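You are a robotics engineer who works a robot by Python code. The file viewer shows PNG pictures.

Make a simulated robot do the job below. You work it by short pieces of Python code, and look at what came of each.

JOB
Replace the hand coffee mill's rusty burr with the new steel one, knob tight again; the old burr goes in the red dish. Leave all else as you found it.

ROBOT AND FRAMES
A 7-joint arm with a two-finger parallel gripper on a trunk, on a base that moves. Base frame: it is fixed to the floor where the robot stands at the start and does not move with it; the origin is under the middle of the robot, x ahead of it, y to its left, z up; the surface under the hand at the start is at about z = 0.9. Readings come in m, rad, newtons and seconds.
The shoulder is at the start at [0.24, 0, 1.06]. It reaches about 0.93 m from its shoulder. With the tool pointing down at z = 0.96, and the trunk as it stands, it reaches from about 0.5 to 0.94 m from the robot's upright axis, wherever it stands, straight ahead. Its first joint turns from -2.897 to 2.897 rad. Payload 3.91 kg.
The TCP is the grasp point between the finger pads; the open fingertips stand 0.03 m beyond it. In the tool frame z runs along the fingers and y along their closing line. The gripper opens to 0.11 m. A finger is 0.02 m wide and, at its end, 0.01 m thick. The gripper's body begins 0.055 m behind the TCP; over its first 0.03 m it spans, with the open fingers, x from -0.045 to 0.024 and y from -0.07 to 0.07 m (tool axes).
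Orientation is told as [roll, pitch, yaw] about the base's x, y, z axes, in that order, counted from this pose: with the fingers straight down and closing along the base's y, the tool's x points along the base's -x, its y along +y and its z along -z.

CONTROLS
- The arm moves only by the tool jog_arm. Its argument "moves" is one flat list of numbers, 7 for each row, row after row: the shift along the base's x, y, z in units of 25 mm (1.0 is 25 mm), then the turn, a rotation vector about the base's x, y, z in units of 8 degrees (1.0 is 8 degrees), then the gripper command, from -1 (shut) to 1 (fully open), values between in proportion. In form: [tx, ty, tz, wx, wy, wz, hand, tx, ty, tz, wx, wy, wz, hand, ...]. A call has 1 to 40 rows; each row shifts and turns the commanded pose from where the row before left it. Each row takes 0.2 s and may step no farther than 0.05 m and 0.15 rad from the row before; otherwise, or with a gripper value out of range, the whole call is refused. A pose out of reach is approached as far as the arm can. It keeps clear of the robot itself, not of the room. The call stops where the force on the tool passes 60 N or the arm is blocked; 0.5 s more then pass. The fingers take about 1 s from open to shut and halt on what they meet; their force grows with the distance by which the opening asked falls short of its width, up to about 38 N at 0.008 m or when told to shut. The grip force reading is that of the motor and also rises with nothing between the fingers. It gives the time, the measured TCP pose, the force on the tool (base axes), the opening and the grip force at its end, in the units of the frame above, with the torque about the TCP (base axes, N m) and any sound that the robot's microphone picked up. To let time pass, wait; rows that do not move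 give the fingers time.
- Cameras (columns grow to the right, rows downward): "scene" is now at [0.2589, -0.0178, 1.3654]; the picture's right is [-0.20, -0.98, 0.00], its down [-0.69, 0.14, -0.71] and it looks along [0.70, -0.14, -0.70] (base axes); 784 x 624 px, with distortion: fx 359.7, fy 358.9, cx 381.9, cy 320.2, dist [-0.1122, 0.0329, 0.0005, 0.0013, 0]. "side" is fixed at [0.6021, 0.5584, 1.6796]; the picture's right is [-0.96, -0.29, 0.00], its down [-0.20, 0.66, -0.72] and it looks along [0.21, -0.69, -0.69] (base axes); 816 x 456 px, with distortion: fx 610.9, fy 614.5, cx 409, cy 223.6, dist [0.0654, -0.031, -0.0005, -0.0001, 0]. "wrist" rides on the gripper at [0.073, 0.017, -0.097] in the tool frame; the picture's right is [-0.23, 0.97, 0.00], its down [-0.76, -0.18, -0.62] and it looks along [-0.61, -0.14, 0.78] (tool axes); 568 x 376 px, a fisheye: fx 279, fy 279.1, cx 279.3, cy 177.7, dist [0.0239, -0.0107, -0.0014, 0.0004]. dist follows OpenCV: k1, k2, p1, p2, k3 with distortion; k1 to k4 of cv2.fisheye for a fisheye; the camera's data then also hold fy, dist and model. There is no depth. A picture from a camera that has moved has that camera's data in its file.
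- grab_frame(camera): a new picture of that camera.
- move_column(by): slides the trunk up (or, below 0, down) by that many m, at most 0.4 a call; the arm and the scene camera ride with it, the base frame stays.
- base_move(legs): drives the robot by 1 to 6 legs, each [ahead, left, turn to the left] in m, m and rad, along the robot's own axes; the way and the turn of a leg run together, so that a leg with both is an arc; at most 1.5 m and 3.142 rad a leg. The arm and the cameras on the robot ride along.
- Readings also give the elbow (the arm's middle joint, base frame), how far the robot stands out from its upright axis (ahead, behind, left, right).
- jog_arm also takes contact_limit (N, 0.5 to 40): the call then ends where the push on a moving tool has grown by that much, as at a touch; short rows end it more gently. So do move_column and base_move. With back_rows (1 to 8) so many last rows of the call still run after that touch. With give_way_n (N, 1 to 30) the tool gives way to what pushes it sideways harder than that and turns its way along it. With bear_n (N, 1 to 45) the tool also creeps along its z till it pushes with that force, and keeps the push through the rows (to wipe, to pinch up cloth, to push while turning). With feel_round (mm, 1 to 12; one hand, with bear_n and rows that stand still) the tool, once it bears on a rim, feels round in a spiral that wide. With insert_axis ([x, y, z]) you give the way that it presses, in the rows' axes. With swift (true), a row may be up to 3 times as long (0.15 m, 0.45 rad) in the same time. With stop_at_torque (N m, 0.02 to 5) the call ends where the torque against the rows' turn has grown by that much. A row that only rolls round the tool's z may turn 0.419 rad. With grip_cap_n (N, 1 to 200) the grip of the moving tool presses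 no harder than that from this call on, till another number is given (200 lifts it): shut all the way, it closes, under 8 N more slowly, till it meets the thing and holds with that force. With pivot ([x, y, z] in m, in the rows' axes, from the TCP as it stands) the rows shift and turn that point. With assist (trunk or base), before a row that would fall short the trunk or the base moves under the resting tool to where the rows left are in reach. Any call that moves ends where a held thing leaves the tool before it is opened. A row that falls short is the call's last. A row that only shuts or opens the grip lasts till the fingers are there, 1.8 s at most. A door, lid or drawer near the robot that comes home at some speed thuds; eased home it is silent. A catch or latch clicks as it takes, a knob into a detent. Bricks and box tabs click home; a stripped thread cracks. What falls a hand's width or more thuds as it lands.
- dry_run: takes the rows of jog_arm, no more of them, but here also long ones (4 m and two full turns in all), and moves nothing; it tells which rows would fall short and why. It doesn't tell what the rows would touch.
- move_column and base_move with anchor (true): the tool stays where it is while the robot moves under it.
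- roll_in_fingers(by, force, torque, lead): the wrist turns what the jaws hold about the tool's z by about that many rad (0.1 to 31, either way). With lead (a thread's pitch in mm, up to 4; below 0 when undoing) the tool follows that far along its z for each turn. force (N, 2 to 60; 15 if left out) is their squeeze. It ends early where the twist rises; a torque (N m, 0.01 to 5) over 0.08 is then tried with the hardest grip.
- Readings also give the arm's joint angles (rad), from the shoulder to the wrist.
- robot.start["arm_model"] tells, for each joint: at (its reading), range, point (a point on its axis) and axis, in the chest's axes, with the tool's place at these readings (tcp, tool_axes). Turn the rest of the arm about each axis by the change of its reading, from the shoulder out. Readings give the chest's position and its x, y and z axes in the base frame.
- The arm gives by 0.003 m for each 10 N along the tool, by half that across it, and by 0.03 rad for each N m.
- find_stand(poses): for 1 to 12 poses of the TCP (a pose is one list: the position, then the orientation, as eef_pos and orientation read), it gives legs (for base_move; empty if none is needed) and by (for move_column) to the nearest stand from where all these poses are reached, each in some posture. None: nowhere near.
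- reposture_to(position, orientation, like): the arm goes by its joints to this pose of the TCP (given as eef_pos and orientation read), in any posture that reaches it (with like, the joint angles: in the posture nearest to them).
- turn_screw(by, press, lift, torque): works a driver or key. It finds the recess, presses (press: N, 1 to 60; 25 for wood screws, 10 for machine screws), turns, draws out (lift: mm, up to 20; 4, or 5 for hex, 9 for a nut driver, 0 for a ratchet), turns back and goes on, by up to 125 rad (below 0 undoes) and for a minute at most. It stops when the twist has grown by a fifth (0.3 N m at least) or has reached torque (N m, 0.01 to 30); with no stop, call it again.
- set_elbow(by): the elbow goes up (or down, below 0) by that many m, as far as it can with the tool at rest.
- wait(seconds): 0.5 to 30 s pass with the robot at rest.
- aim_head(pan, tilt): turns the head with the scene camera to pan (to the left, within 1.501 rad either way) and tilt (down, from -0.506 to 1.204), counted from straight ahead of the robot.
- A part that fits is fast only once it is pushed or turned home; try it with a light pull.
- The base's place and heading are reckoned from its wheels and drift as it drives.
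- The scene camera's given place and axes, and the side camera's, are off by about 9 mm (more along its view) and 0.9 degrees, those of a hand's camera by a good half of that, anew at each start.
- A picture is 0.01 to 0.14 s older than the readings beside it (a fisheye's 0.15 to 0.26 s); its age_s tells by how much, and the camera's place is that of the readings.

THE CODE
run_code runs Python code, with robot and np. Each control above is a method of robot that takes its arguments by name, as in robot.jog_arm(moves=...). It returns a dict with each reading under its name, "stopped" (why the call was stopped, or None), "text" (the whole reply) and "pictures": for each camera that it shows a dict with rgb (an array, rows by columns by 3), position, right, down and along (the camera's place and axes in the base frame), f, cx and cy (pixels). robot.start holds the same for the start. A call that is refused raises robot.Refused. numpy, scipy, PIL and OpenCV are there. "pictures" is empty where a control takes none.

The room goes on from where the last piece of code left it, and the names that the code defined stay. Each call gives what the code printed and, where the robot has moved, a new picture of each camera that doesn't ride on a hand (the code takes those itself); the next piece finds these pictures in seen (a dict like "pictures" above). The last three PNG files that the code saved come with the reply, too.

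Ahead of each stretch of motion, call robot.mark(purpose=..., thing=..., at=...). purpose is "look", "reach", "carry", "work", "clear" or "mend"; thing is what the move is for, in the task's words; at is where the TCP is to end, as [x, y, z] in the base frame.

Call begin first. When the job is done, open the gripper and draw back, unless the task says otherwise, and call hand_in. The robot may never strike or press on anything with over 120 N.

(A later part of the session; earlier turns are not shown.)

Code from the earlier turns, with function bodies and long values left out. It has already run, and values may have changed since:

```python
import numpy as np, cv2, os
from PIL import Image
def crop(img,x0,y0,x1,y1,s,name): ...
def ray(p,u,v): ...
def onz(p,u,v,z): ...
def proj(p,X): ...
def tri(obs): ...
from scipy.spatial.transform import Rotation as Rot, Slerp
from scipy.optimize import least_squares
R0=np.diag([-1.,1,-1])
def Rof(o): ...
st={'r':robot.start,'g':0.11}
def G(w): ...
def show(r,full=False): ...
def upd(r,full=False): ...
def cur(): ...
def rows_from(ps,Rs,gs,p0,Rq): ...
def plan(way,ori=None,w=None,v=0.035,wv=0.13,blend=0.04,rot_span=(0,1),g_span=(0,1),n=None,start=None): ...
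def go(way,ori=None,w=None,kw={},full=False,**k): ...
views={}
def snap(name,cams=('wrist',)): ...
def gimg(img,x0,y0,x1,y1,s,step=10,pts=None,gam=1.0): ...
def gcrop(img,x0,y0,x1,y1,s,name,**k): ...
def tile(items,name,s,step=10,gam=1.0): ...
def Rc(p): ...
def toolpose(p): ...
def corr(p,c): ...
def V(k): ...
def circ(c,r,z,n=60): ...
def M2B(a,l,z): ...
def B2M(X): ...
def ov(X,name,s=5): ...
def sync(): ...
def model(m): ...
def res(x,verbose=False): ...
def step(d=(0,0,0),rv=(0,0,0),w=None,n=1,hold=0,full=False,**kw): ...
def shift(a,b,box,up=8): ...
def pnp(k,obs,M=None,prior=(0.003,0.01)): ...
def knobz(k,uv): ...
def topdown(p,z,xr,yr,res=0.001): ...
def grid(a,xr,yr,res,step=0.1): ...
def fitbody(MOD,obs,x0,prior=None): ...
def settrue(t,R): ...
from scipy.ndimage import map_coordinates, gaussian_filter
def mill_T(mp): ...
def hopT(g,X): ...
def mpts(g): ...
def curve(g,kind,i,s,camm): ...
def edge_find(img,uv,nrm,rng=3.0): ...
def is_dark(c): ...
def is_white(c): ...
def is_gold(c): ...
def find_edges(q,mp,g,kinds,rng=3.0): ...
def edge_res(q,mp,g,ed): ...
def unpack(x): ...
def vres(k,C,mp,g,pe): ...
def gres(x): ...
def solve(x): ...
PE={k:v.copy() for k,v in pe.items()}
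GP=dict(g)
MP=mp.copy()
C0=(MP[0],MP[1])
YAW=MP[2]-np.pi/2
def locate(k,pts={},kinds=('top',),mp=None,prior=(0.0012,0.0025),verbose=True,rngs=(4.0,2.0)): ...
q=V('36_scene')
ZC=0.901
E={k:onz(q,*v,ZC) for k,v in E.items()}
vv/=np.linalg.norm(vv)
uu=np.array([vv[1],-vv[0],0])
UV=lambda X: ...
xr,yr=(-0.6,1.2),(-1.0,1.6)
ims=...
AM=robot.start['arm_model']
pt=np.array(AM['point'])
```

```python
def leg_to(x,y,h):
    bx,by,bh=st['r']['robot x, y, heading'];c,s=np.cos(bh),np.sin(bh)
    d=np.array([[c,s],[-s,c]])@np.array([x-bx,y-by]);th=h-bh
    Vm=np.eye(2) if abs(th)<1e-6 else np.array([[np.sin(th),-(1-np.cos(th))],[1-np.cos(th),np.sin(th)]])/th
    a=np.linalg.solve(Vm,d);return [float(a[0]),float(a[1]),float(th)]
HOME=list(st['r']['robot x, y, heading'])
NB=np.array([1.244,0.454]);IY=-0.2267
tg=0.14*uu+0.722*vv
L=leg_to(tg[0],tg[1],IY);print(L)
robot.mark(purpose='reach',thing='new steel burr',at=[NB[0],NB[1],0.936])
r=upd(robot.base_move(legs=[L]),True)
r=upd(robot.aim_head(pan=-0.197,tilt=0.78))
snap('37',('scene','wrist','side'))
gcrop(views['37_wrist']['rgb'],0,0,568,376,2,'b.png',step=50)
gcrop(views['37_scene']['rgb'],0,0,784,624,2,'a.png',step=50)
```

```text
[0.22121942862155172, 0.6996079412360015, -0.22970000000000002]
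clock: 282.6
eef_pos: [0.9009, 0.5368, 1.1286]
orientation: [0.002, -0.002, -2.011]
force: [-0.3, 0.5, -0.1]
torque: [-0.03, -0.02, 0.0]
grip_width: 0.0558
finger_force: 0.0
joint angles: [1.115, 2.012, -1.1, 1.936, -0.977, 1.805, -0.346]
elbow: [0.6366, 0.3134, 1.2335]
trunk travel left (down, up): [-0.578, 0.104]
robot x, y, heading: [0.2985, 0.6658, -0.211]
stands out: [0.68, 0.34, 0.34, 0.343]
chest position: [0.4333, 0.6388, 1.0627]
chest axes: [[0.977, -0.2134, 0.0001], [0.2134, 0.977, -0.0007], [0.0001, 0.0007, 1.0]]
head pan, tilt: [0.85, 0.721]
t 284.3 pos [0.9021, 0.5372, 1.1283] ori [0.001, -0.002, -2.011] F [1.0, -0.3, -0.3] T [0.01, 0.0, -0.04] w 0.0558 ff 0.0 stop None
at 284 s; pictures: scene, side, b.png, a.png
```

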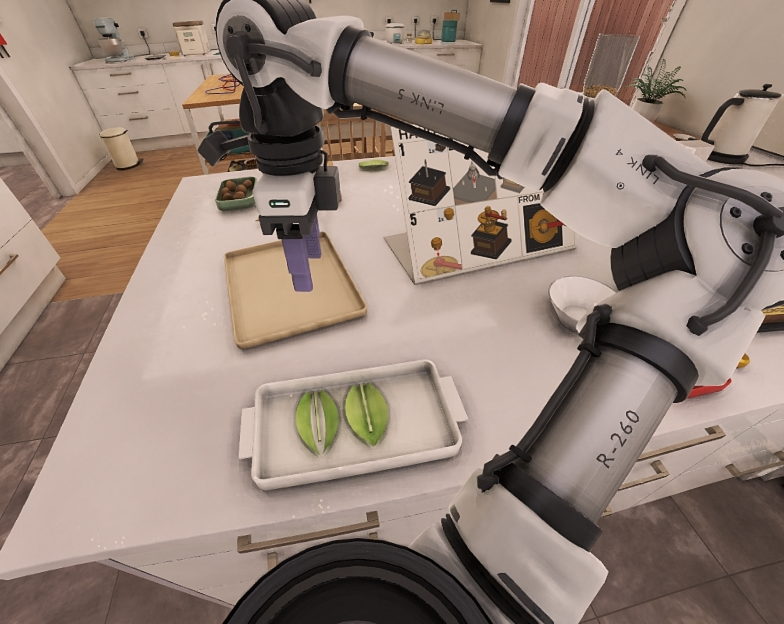

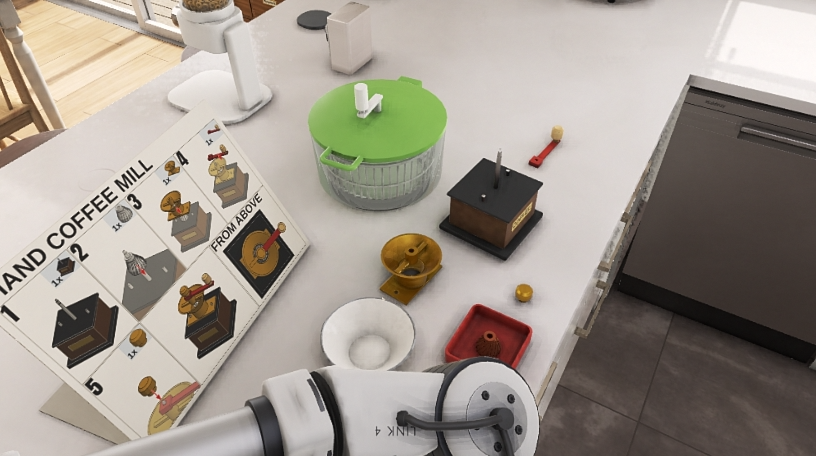

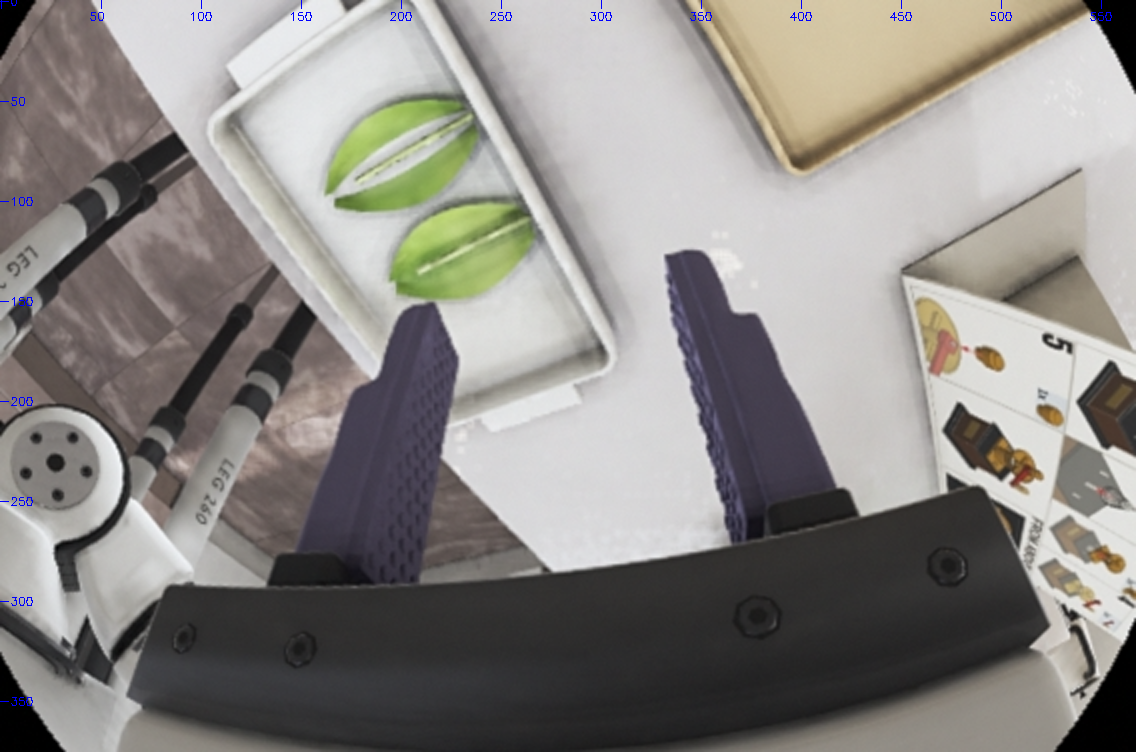

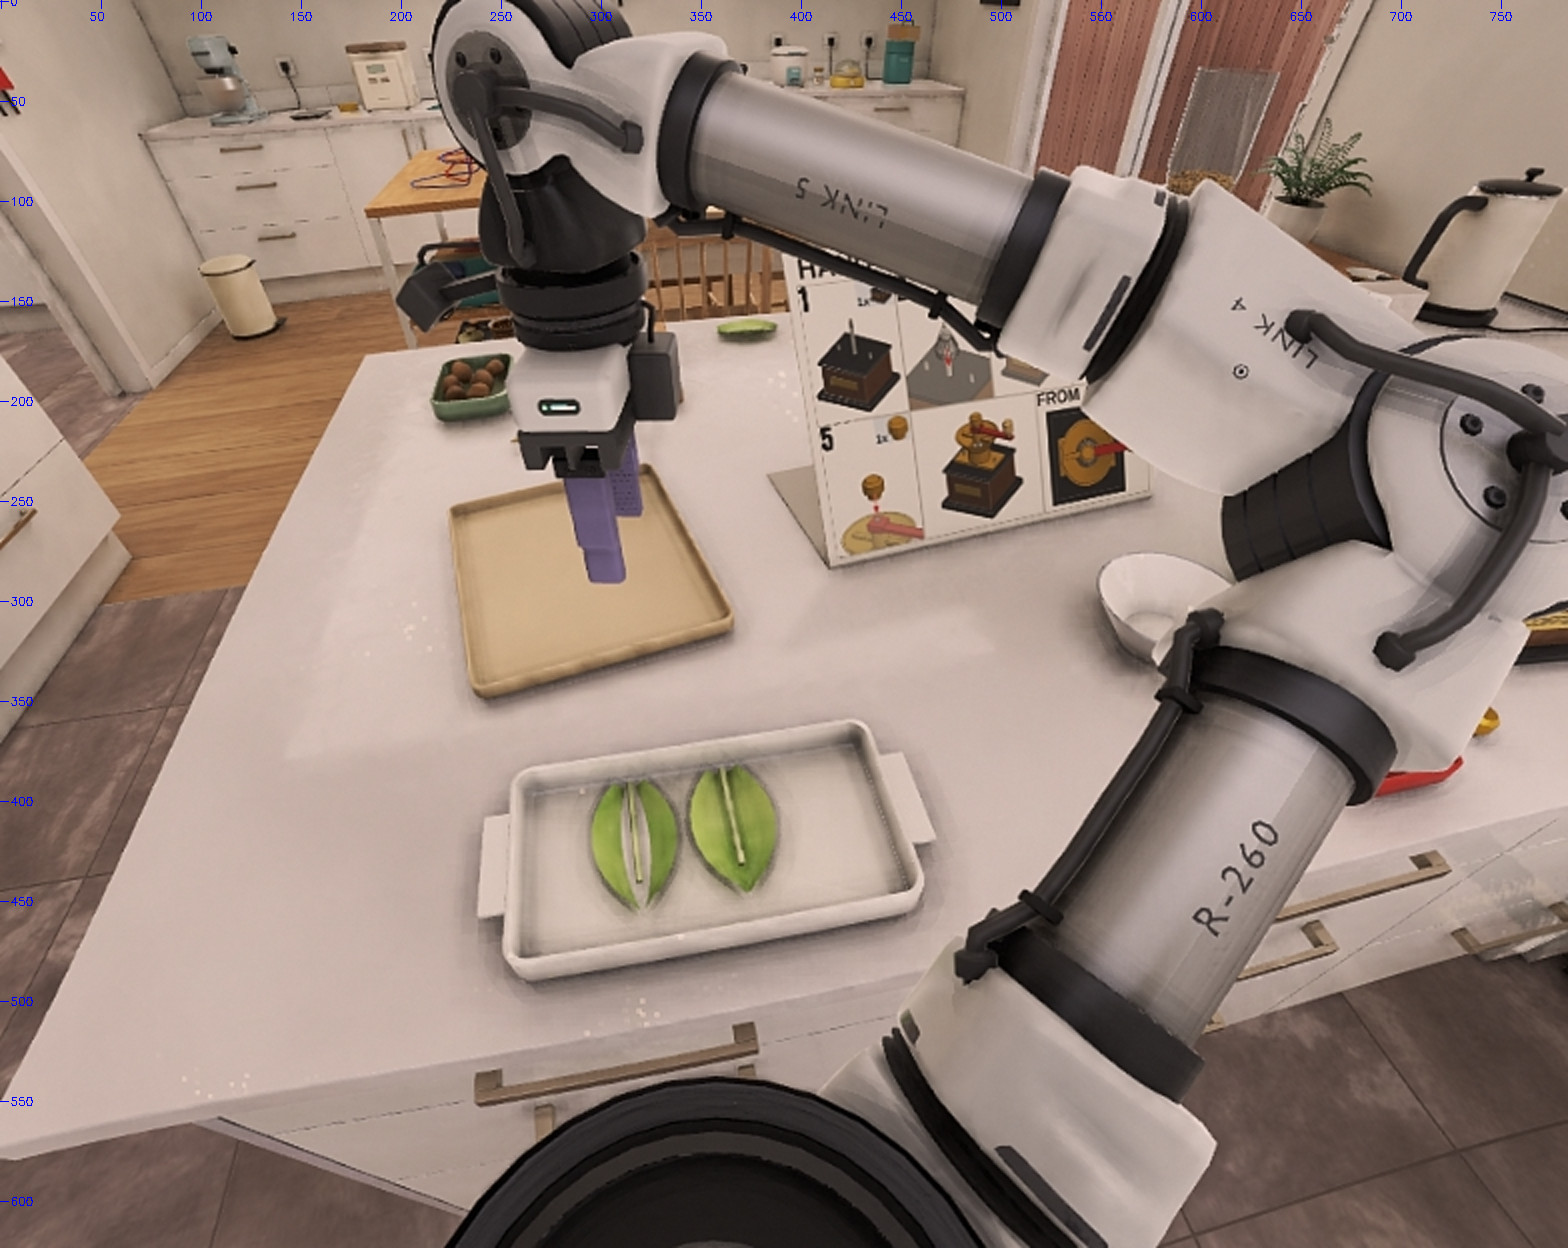

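```python
q=V('37_scene');b=np.array(st['r']['robot x, y, heading']);print(b,UV(np.r_[b[:2],0]))
for nm,uv,z in [('edge',(109,558),ZC),('edge',(300,517),ZC),('edge',(445,486),ZC),('edge',(740,411),ZC),('trayFL',(238,346),0.915),('trayBL',(223.5,253),0.915),('trayBR',(325,231.5),0.915),('trayFR',(367.5,311),0.915),('cardBL',(415.5,283.5),ZC),('cardBR',(576,248),ZC),('farcorner',(183,177),ZC)]:
    X=onz(q,*uv,z);print(nm,X.round(3),UV(X))
print(onz(V('37_wrist'),451,135,ZC),onz(V('36_scene'),573,273,ZC),onz(V('2_scene'),189.5,249,ZC))
for uv in[(60,25),(150,152),(260,268)]: print(UV(onz(V('37_wrist'),*uv,ZC)))
```

```text
[ 0.2985  0.6656 -0.211 ] [0.141 0.716]
edge [0.739 0.858 0.901] [0.528 1.002]
edge [0.701 0.636 0.901] [0.54  0.777]
edge [0.664 0.456 0.901] [0.544 0.594]
edge [ 0.56  -0.02   0.901] [0.55  0.106]
trayFL [0.999 0.662 0.915] [0.824 0.869]
trayBL [1.299 0.656 0.915] [1.118 0.931]
trayBR [1.287 0.418 0.915] [1.16  0.697]
trayFR [0.989 0.429 0.915] [0.867 0.641]
cardBL [1.039 0.304 0.901] [0.944 0.53 ]
cardBR [ 1.006 -0.111  0.901] [1.005 0.118]
farcorner [1.86  0.745 0.901] [1.645 1.144]
[1.04264241 0.30480944 0.901     ] [1.03163423 0.29236234 0.901     ] [1.03421203 0.29542305 0.901     ]
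[0.541 0.913]
[0.539 0.69 ]
[0.551 0.371]
at 284 s; pictures: none, as the robot has not moved
```

```python
NB=np.array([1.245,0.468])
r=upd(robot.base_move(legs=[[0.028,0.0,0.0]]),True)
b=np.array(r['robot x, y, heading']);dv=NB-b[:2];print('distance',np.linalg.norm(dv));dv/=np.linalg.norm(dv)
YB=np.radians(-48)
way=[np.r_[NB-dv*0.08,1.06],np.r_[NB-dv*0.015,1.0]]
rows,_=plan(way+[np.r_[NB,0.975],np.r_[NB,0.936]],[0,0,YB],0.056);d=robot.dry_run(moves=rows)['text'];print(d)
if 'every row' in d and not r['stopped']:
    r=go(way,[0,0,YB],0.056,blend=0.06);print(r['joint angles'],r['elbow'])
snap('38',('wrist','scene'))
gcrop(views['38_wrist']['rgb'],100,0,460,300,3,'b.png',step=20)
gcrop(views['38_scene']['rgb'],270,170,370,280,8,'a.png')
```

```text
clock: 285.3
eef_pos: [0.9299, 0.5314, 1.129]
orientation: [0.001, -0.002, -2.009]
force: [-0.5, -0.4, -0.4]
torque: [0.0, 0.03, 0.0]
grip_width: 0.0558
finger_force: 0.1
joint angles: [1.115, 2.012, -1.1, 1.936, -0.977, 1.805, -0.346]
elbow: [0.667, 0.3099, 1.2326]
trunk travel left (down, up): [-0.578, 0.104]
robot x, y, heading: [0.3239, 0.6608, -0.215]
stands out: [0.681, 0.34, 0.34, 0.343]
chest position: [0.4593, 0.6308, 1.0639]
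chest axes: [[0.9771, -0.2129, -0.0008], [0.2129, 0.9771, 0.0], [0.0007, -0.0002, 1.0]]
head pan, tilt: [-0.199, 0.778]
distance 0.9410616611040957
every row is in reach
t 288.3 pos [1.2301, 0.4712, 0.9994] ori [-0.008, 0.004, -0.842] F [-0.2, 0.1, 0.3] T [-0.03, 0.01, -0.01] w 0.0558 ff 0.0 stop None
[0.335, 1.761, -1.501, 0.681, -1.504, 1.768, -2.157] [0.8787, 0.452, 1.1345]
at 288 s; pictures: scene, side, b.png, a.png
```

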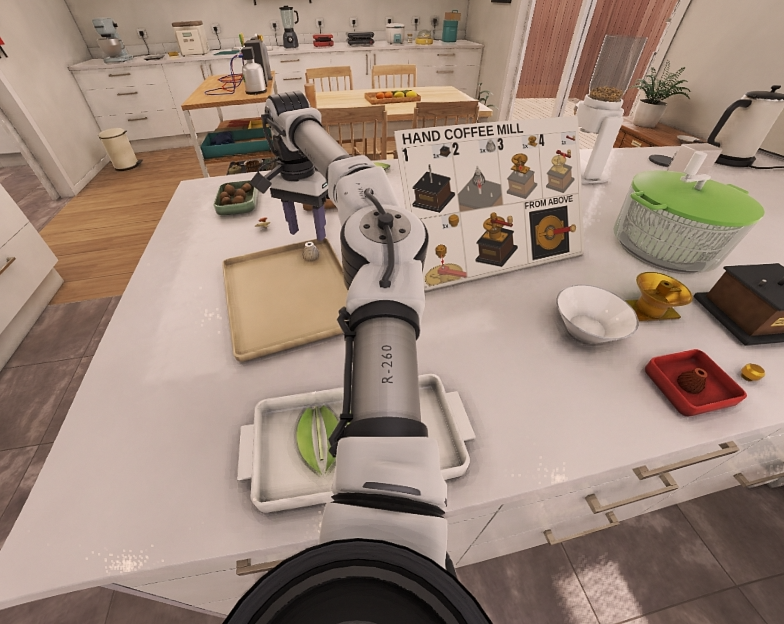

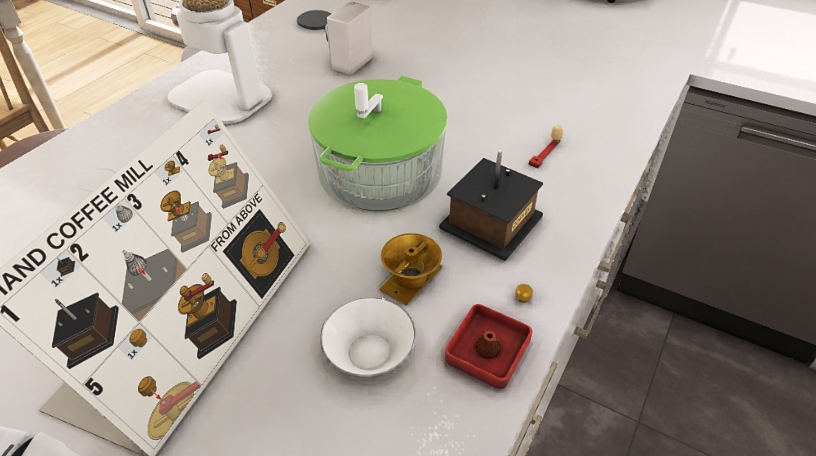

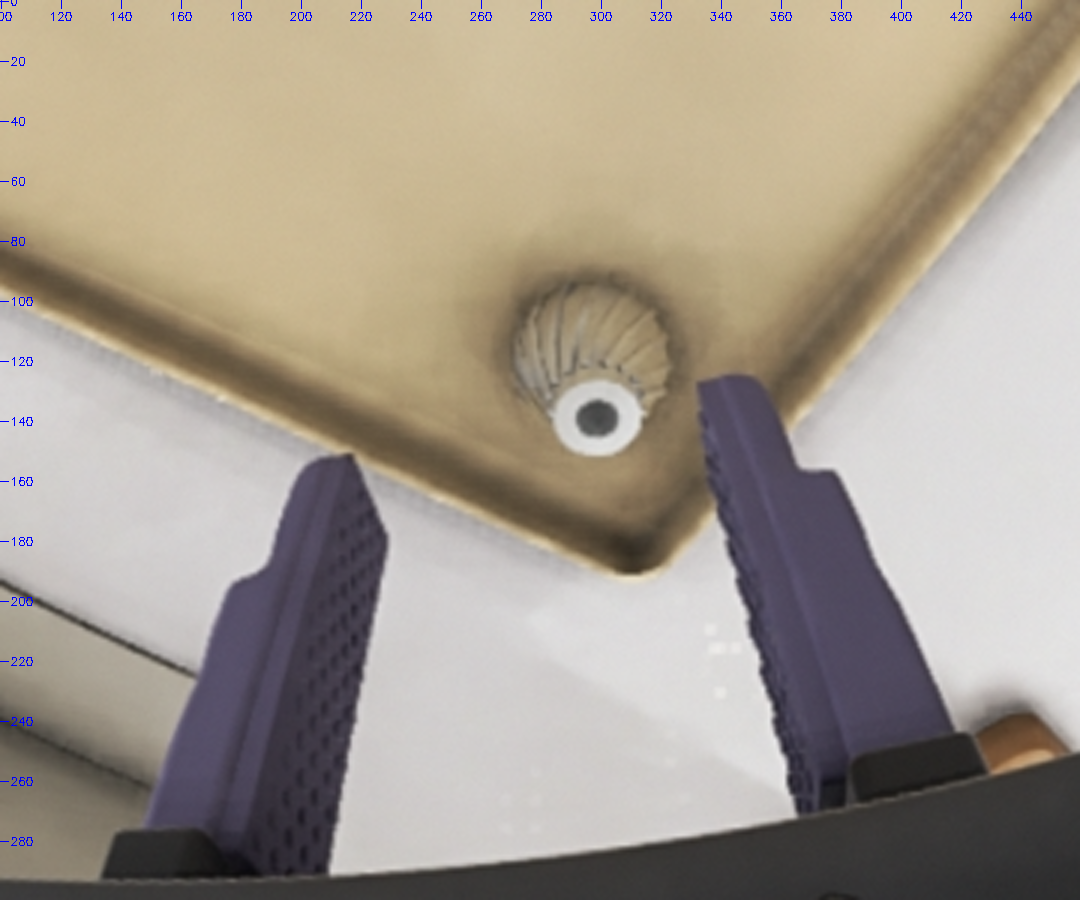

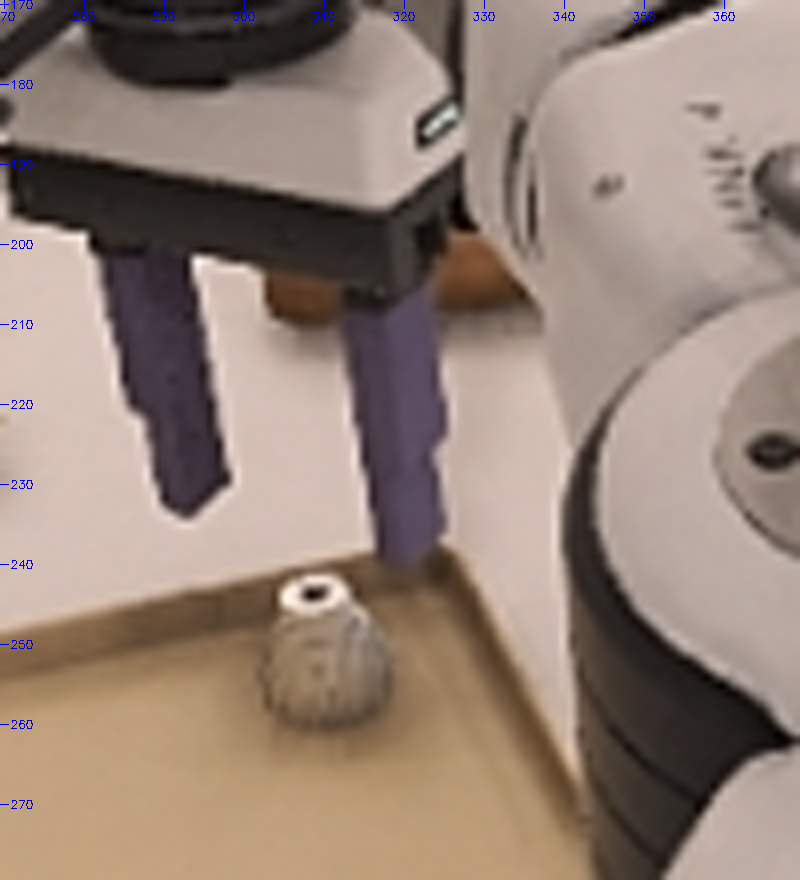

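```python
def ring_fit(k,c0,r0,z_fixed=None,r_fixed=None,sign=-1,chan=None,rng=3,arc=None,view=None):
    """fit a level circle to an edge in the picture; sign -1: darker outward"""
    q=view or V(k);img=gaussian_filter(q['rgb'].astype(float),(0.5,0.5,0));c=np.array(c0,float);r=r0
    th=np.linspace(0,2*np.pi,48,endpoint=False)
    for it in range(3):
        ring=lambda c,r:np.c_[c[0]+r*np.cos(th),c[1]+r*np.sin(th),np.full(len(th),c[2])]
        uv=proj(q,ring(c,r));tg=np.roll(uv,-1,0)-np.roll(uv,1,0);tg/=np.linalg.norm(tg,axis=1)[:,None];nr=np.c_[tg[:,1],-tg[:,0]];nr*=np.sign(((uv-uv.mean(0))*nr).sum(1))[:,None]
        ts,pr=edge_find(img,uv,nr,rng);sig=sign*(pr.mean(-1) if chan is None else pr@np.array(chan,float));gr=np.gradient(sig,axis=1);obs=[];wt=[]
        for j in range(len(th)):
            kk=12+np.argmax(gr[j,12:-12]);w_=np.clip(gr[j,kk-6:kk+7],1e-6,None)**2;obs.append(uv[j]+nr[j]*(w_@ts[kk-6:kk+7])/w_.sum());wt.append(max(gr[j,kk],0))
        obs=np.array(obs);wt=np.minimum(np.array(wt)/np.median(wt),1)
        def un(x): return (np.array([x[0],x[1],z_fixed]),x[2]) if z_fixed is not None else (x,r_fixed)
        s=least_squares(lambda x:((proj(q,ring(*un(x)))-obs)*nr).sum(1)*wt/0.3,np.r_[c[:2],r] if z_fixed is not None else c,x_scale=0.01,loss='soft_l1');c,r=un(s.x);rng=2
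    return c,r,float(s.fun.std()*0.3),obs
t31,R31=toolpose(corr(views['31_wrist'],PE['31_wrist']))
o,d=ray(V('31_wrist'),277,193.3);a=np.array(C0)-o[:2];top=o+d*(a@d[:2])/(d[:2]@d[:2]);OLDTOP=R31.T@(top-t31);print('old top',top.round(4),'in tool',OLDTOP.round(4))
t33,R33=toolpose(corr(views['33_wrist'],PE['33_wrist']));c33=t33+R33@OLDTOP
c,rb,e,_=ring_fit('33_wrist',c33,0.0044,z_fixed=c33[2],sign=1,chan=(1,0,0));print('bore',(R33.T@(c-t33)).round(4),rb,e);OLDTOP=R33.T@(c-t33)
c,rt,e,_=ring_fit('33_wrist',c33,0.0088,z_fixed=c33[2],sign=-1,chan=(1,0,-1));print('neck',(R33.T@(c-t33)).round(4),rt,e)
X,e=tri([(V('38_wrist'),298.8,139),(V('38_scene'),308.7,243.7)]);print('tri',X.round(4),e)
c,_,e,ob=ring_fit('38_wrist',X,rt,r_fixed=rt,sign=-1,chan=(0,0,1));print('by size',c.round(4),e)
for z in (0.933,0.935,0.937):
    c,r_,e,_=ring_fit('38_wrist',onz(V('38_wrist'),298.8,139,z),0.0044,z_fixed=z,sign=1);c2,r2,e,_=ring_fit('38_wrist',c,rt,z_fixed=z,sign=-1,chan=(0,0,1));print(c.round(4),round(r_,5),round(r2,5))
print(toolpose(views['38_wrist'])[0])
for uv in[(215,150.5),(311,191),(365,141),(250,166)]: print(onz(V('38_wrist'),*uv,0.915).round(3))
```

```text
old top [ 0.697  -0.269   1.0203] in tool [ 0.0011  0.0001 -0.0005]
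bore [ 0.0009 -0.     -0.0005] 0.004479921121205995 0.09088803078517517
neck [ 0.0011 -0.     -0.0005] 0.008835660324614178 0.22430790312827767
tri [1.2455 0.4683 0.9361] [0.0005, 0.0005]
by size [1.2437 0.4704 0.9419] 0.19663003413990543
[1.2468 0.4661 0.933 ] 0.00451 0.00938
[1.246  0.4671 0.935 ] 0.00445 0.00926
[1.2453 0.468  0.937 ] 0.00439 0.00914
[1.22913608 0.47116786 0.99985671]
[1.204 0.42  0.915]
[1.287 0.421 0.915]
[1.296 0.481 0.915]
[1.233 0.419 0.915]
at 288 s; pictures: none, as the robot has not moved
```

```python
NT=np.array([1.2457,0.4676,0.936])
p,o=cur();p=(p+toolpose(views['38_wrist'])[0])/2;st['r']=dict(st['r']);st['r']['eef_pos']=list(p)
r=go([[NT[0],NT[1],0.975],[NT[0],NT[1],0.952]],[0,0,YB],0.048,v=0.012,blend=0.012,g_span=(0,0.5));print(r['joint angles'])
snap('39',('wrist','scene'))
def burr_in_tool(k,guess,rbore=0.00443):
    t,R=toolpose(corr(views[k],PE.get(k,np.zeros(6))))
    c,r_,e,ob=ring_fit(k,guess,rbore,z_fixed=guess[2],sign=1,rng=5)
    print(k,'top',c.round(4),'r',round(r_,5),'rms',round(e,2),'in tool',(R.T@(c-t)).round(4),'tcp',t.round(4));return c,t,R,ob
c,t,R,ob=burr_in_tool('39_wrist',NT)
gcrop(views['39_wrist']['rgb'],150,60,410,260,4,'b.png',pts=ob)
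gcrop(views['39_scene']['rgb'],280,210,350,280,10,'a.png')
```

```text
t 290.0 pos [1.246, 0.4655, 0.9531] ori [0.004, -0.008, -0.834] F [0.1, -0.6, -0.2] T [0.02, 0.0, -0.02] w 0.0478 ff 0.1 stop None
[0.295, 1.696, -1.529, 0.604, -1.534, 1.691, -2.21]
39_wrist top [1.2449 0.4655 0.936 ] r 0.00455 rms 0.1 in tool [-0.0013 -0.001   0.0177] tcp [1.2447 0.4672 0.9537]
at 290 s; pictures: scene, side, b.png, a.png
```

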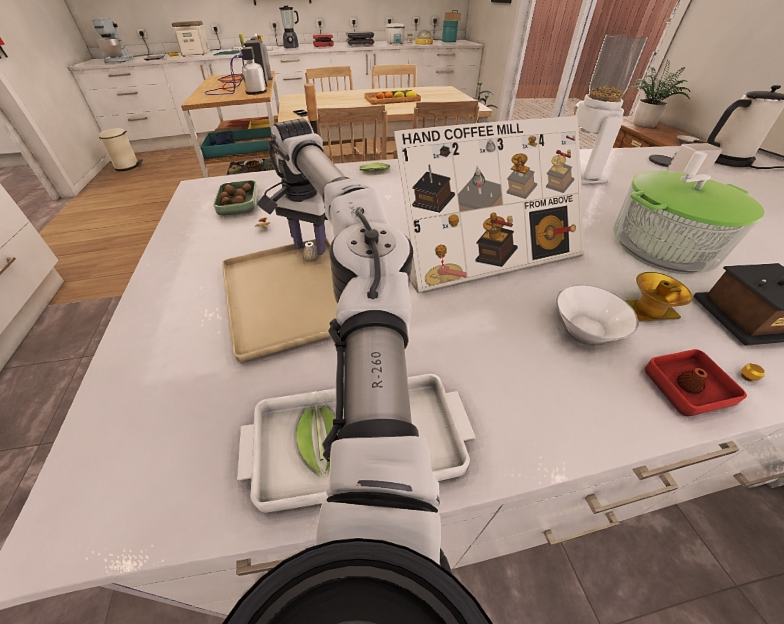

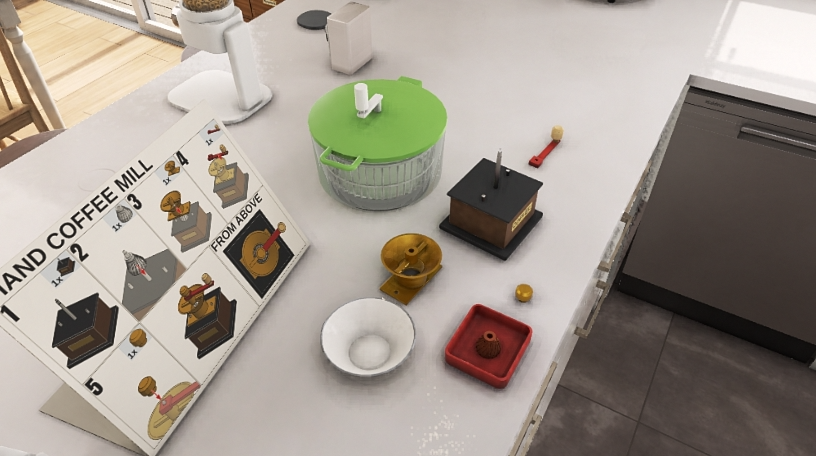

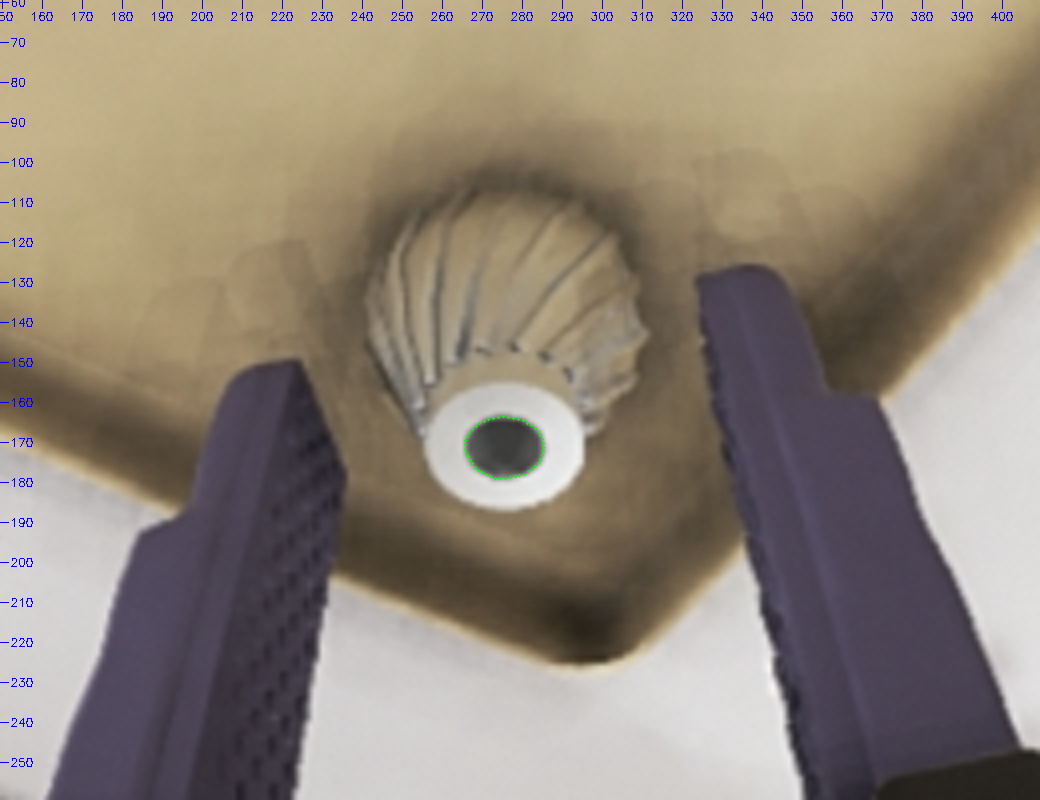

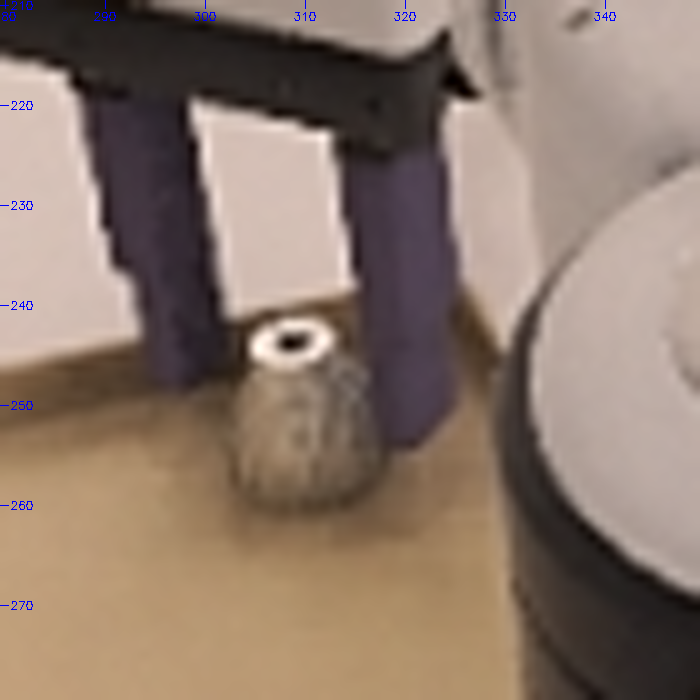

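```python
p,o=cur();oo=(o+Rot.from_matrix(R@R0.T).as_euler('xyz'))/2
rv=(Rot.from_euler('xyz',[0,0,oo[2]])*Rot.from_euler('xyz',oo).inv()).as_rotvec()
d=R@np.array([-0.0007,-0.0009,0]);d[2]=-0.016
r=step(d,rv*0.8,n=8,contact_limit=2.5);print(r['joint angles'])
snap('40',('wrist','scene'))
c,t,R,ob=burr_in_tool('40_wrist',np.r_[c[:2],0.9372])
c2,r2,e,_=ring_fit('40_wrist',c,rt,z_fixed=c[2],sign=-1,chan=(0,0,1));print(r2,e)
tile([(views['40_wrist']['rgb'],200,90,360,240),(views['33_wrist']['rgb'],200,90,360,240)],'b.png',5)
gcrop(views['40_scene']['rgb'],280,210,350,280,10,'a.png')
```

```text
t 292.1 pos [1.2465, 0.4655, 0.9374] ori [0.004, -0.006, -0.834] F [0.0, -0.6, -0.3] T [0.04, 0.0, 0.02] w 0.0478 ff 0.1 stop None
[0.307, 1.676, -1.534, 0.628, -1.538, 1.67, -2.199]
40_wrist top [1.247  0.4665 0.9372] r 0.00451 rms 0.11 in tool [-0.0006 -0.0003  0.0018] tcp [1.2468 0.4672 0.939 ]
0.009302525741445924 0.2398612239932379
at 292 s; pictures: scene, side, b.png, a.png
```

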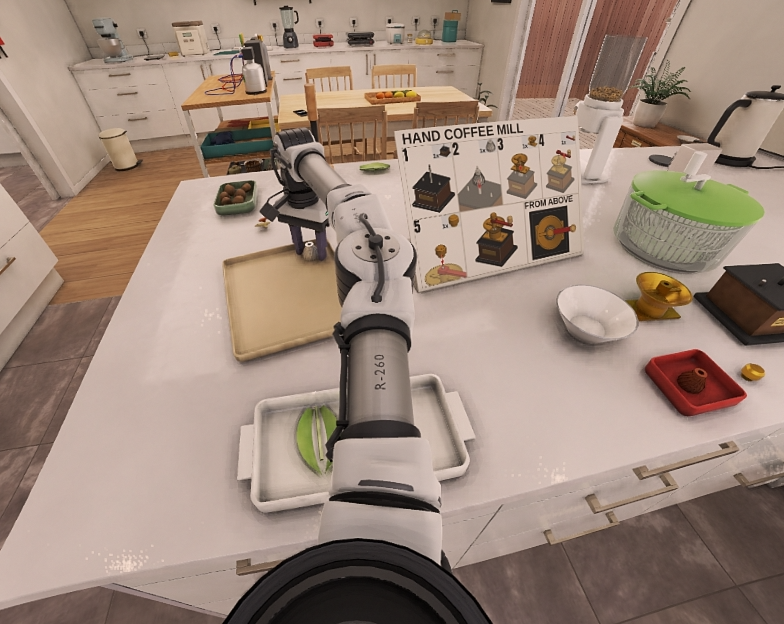

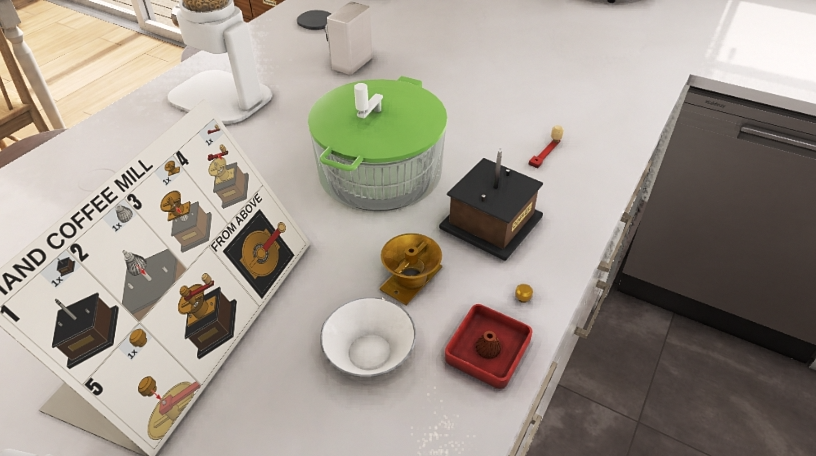

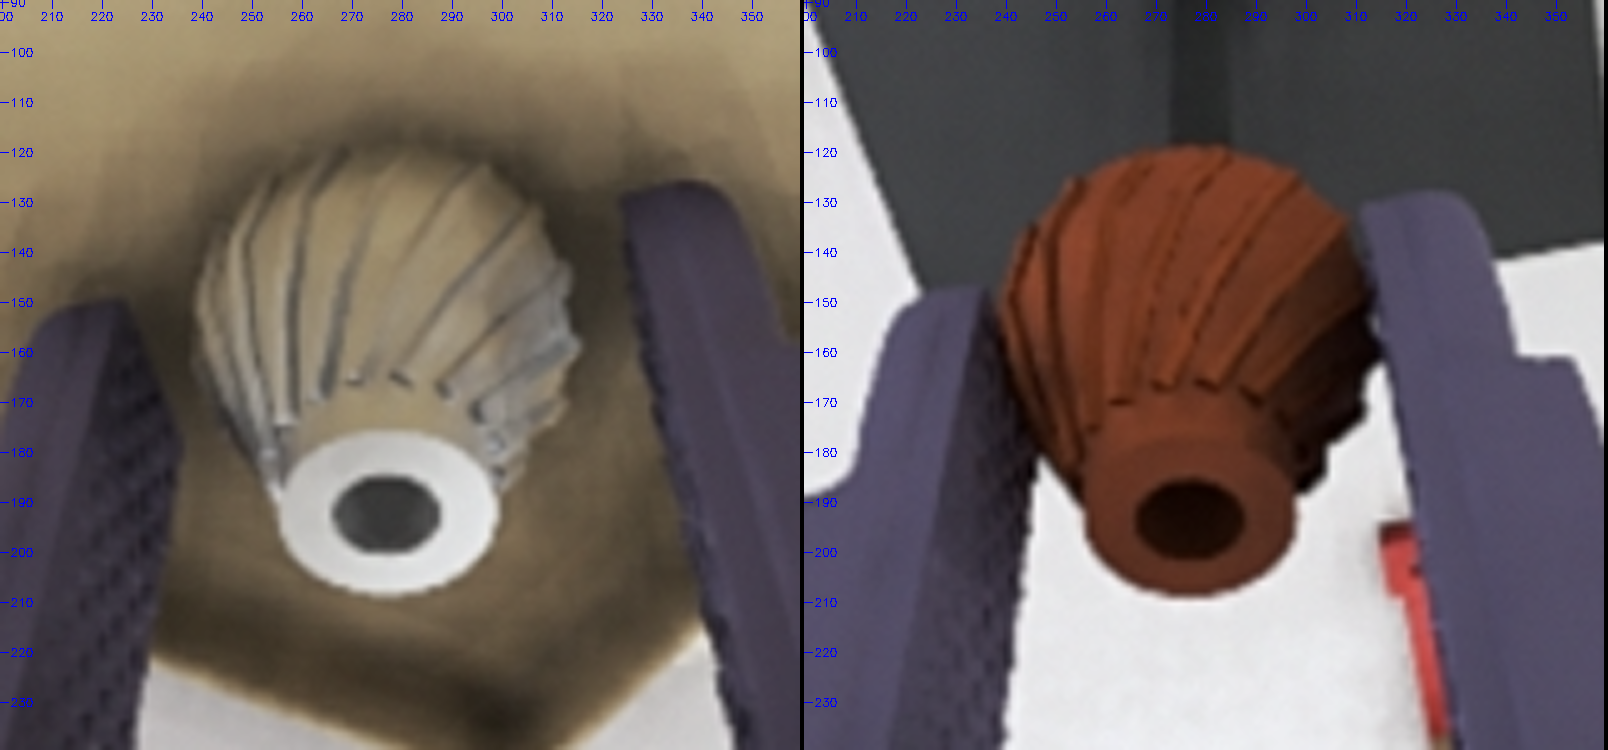

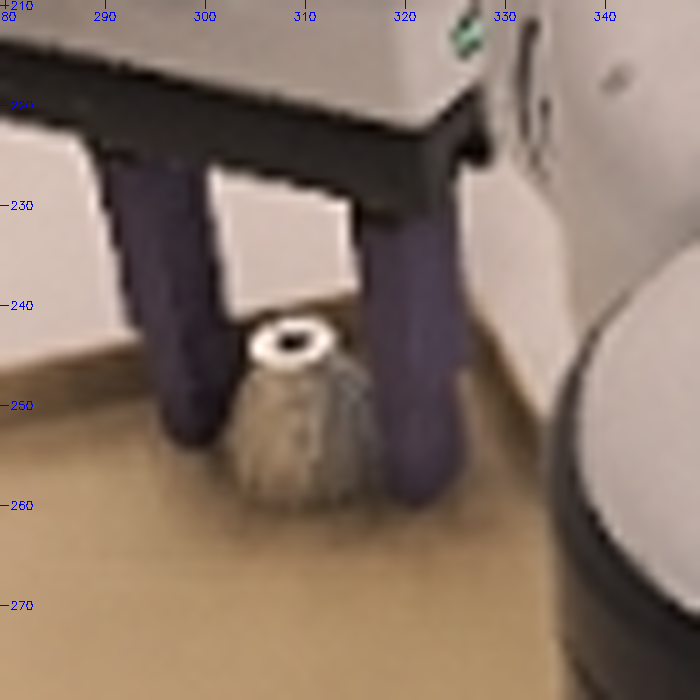

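```python
rows=[0,0,-0.001/0.025,0,0,0,G(0.048)]+[0,0,0,0,0,0,-1]*4;st['g']=0.0
r=upd(robot.jog_arm(moves=rows,grip_cap_n=25));print(r['mean force'])
snap('41',('wrist',))
robot.mark(purpose='carry',thing='new steel burr (to the spindle)',at=[MP[0],MP[1],1.02])
b=np.array(r['robot x, y, heading']);p,o=cur()
Rb=Rot.from_euler('z',b[2]);carry=np.r_[b[:2],0]+Rb.apply([0.66,-0.03,1.14])
way=[np.r_[p[:2]-dv*0.002,0.975],np.r_[p[:2]-dv*0.08,1.06],carry]
oo=[0,0,YAW+b[2]]
rows,_=plan(way,oo,None,blend=0.05,rot_span=(0.2,1));d=robot.dry_run(moves=rows)['text'];print(d)
if 'every row' in d and 0.034<r['grip_width']<0.039:
    r=go(way,oo,None,blend=0.05,rot_span=(0.2,1));print(r['joint angles'],r['elbow'])
snap('42',('wrist','scene'))
tile([(views[k]['rgb'],200,90,360,240) for k in('41_wrist','42_wrist')],'b.png',5)
```

```text
t 293.7 pos [1.2456, 0.4651, 0.9366] ori [0.003, 0.003, -0.831] F [-0.9, 0.4, -0.6] T [0.01, 0.01, 0.03] w 0.0372 ff 22.2 stop None
[0.16, -0.03, 0.34]
every row is in reach
t 297.4 pos [0.9616, 0.4931, 1.14] ori [0.0, -0.001, -2.132] F [0.2, 0.1, -0.4] T [-0.01, -0.03, 0.01] w 0.0372 ff 22.1 stop None
[1.093, 2.023, -1.161, 1.782, -1.026, 1.836, -0.367] [0.6708, 0.3105, 1.2344]
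at 297 s; pictures: scene, side, b.png
```

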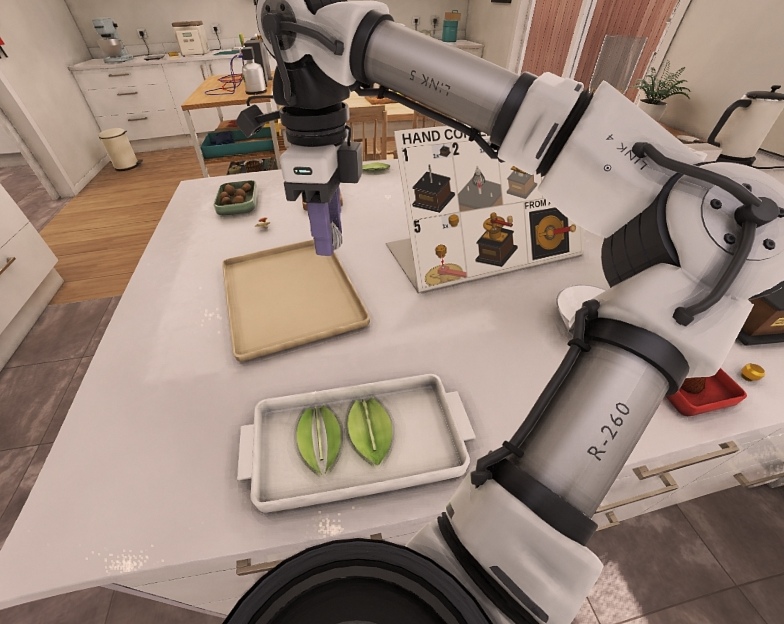

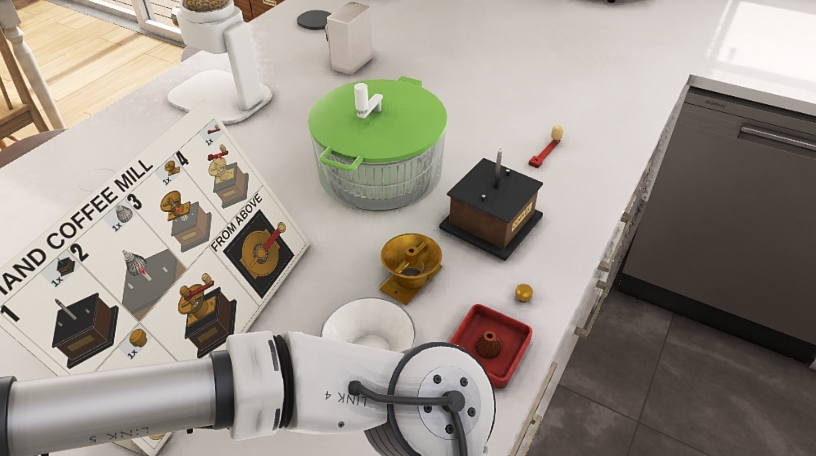

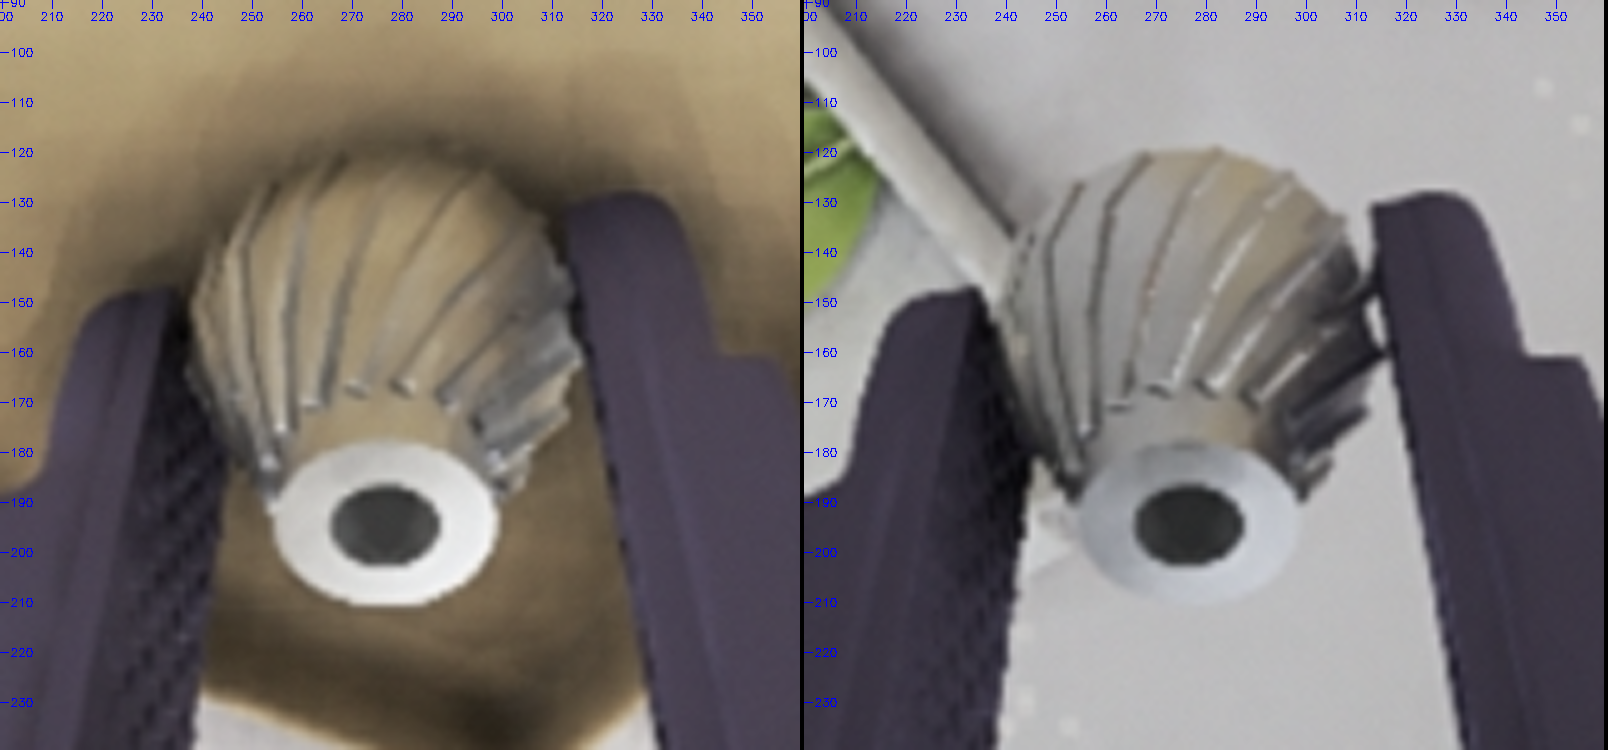

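```python
L=leg_to(*HOME);print(L)
r=upd(robot.base_move(legs=[L]),True)
snap('43',('wrist','scene','side'))
gcrop(views['43_wrist']['rgb'],0,0,568,376,2,'b.png',step=50)
X=np.array([mill_T(MP)[0]@np.array(v)+mill_T(MP)[1] for v in list(mpts(GP).values())[:3]+[(sa*GP['a'],sb*GP['a'],GP['zu']) for sa in(-1,1) for sb in(-1,1)]])
gcrop(views['43_scene']['rgb'],400,210,560,360,6,'a.png',pts=proj(V('43_scene'),X),gam=.7)
```

```text
[-0.2517907615572988, -0.689614859090044, 0.218]
clock: 303.5
eef_pos: [0.6766, -0.0339, 1.1407]
orientation: [0.0, -0.001, -1.9]
force: [0.0, -0.1, -0.4]
torque: [0.01, -0.03, 0.0]
grip_width: 0.0372
finger_force: 22.2
joint angles: [1.094, 2.023, -1.159, 1.782, -1.026, 1.836, -0.368]
elbow: [0.4345, -0.276, 1.2349]
trunk travel left (down, up): [-0.578, 0.104]
robot x, y, heading: [0.0146, -0.0159, 0.017]
stands out: [0.726, 0.34, 0.34, 0.34]
chest position: [0.1538, -0.012, 1.0623]
chest axes: [[0.9999, 0.0163, -0.0001], [-0.0163, 0.9999, -0.0002], [0.0001, 0.0002, 1.0]]
head pan, tilt: [-0.199, 0.778]
at 303 s; pictures: scene, side, b.png, a.png
```

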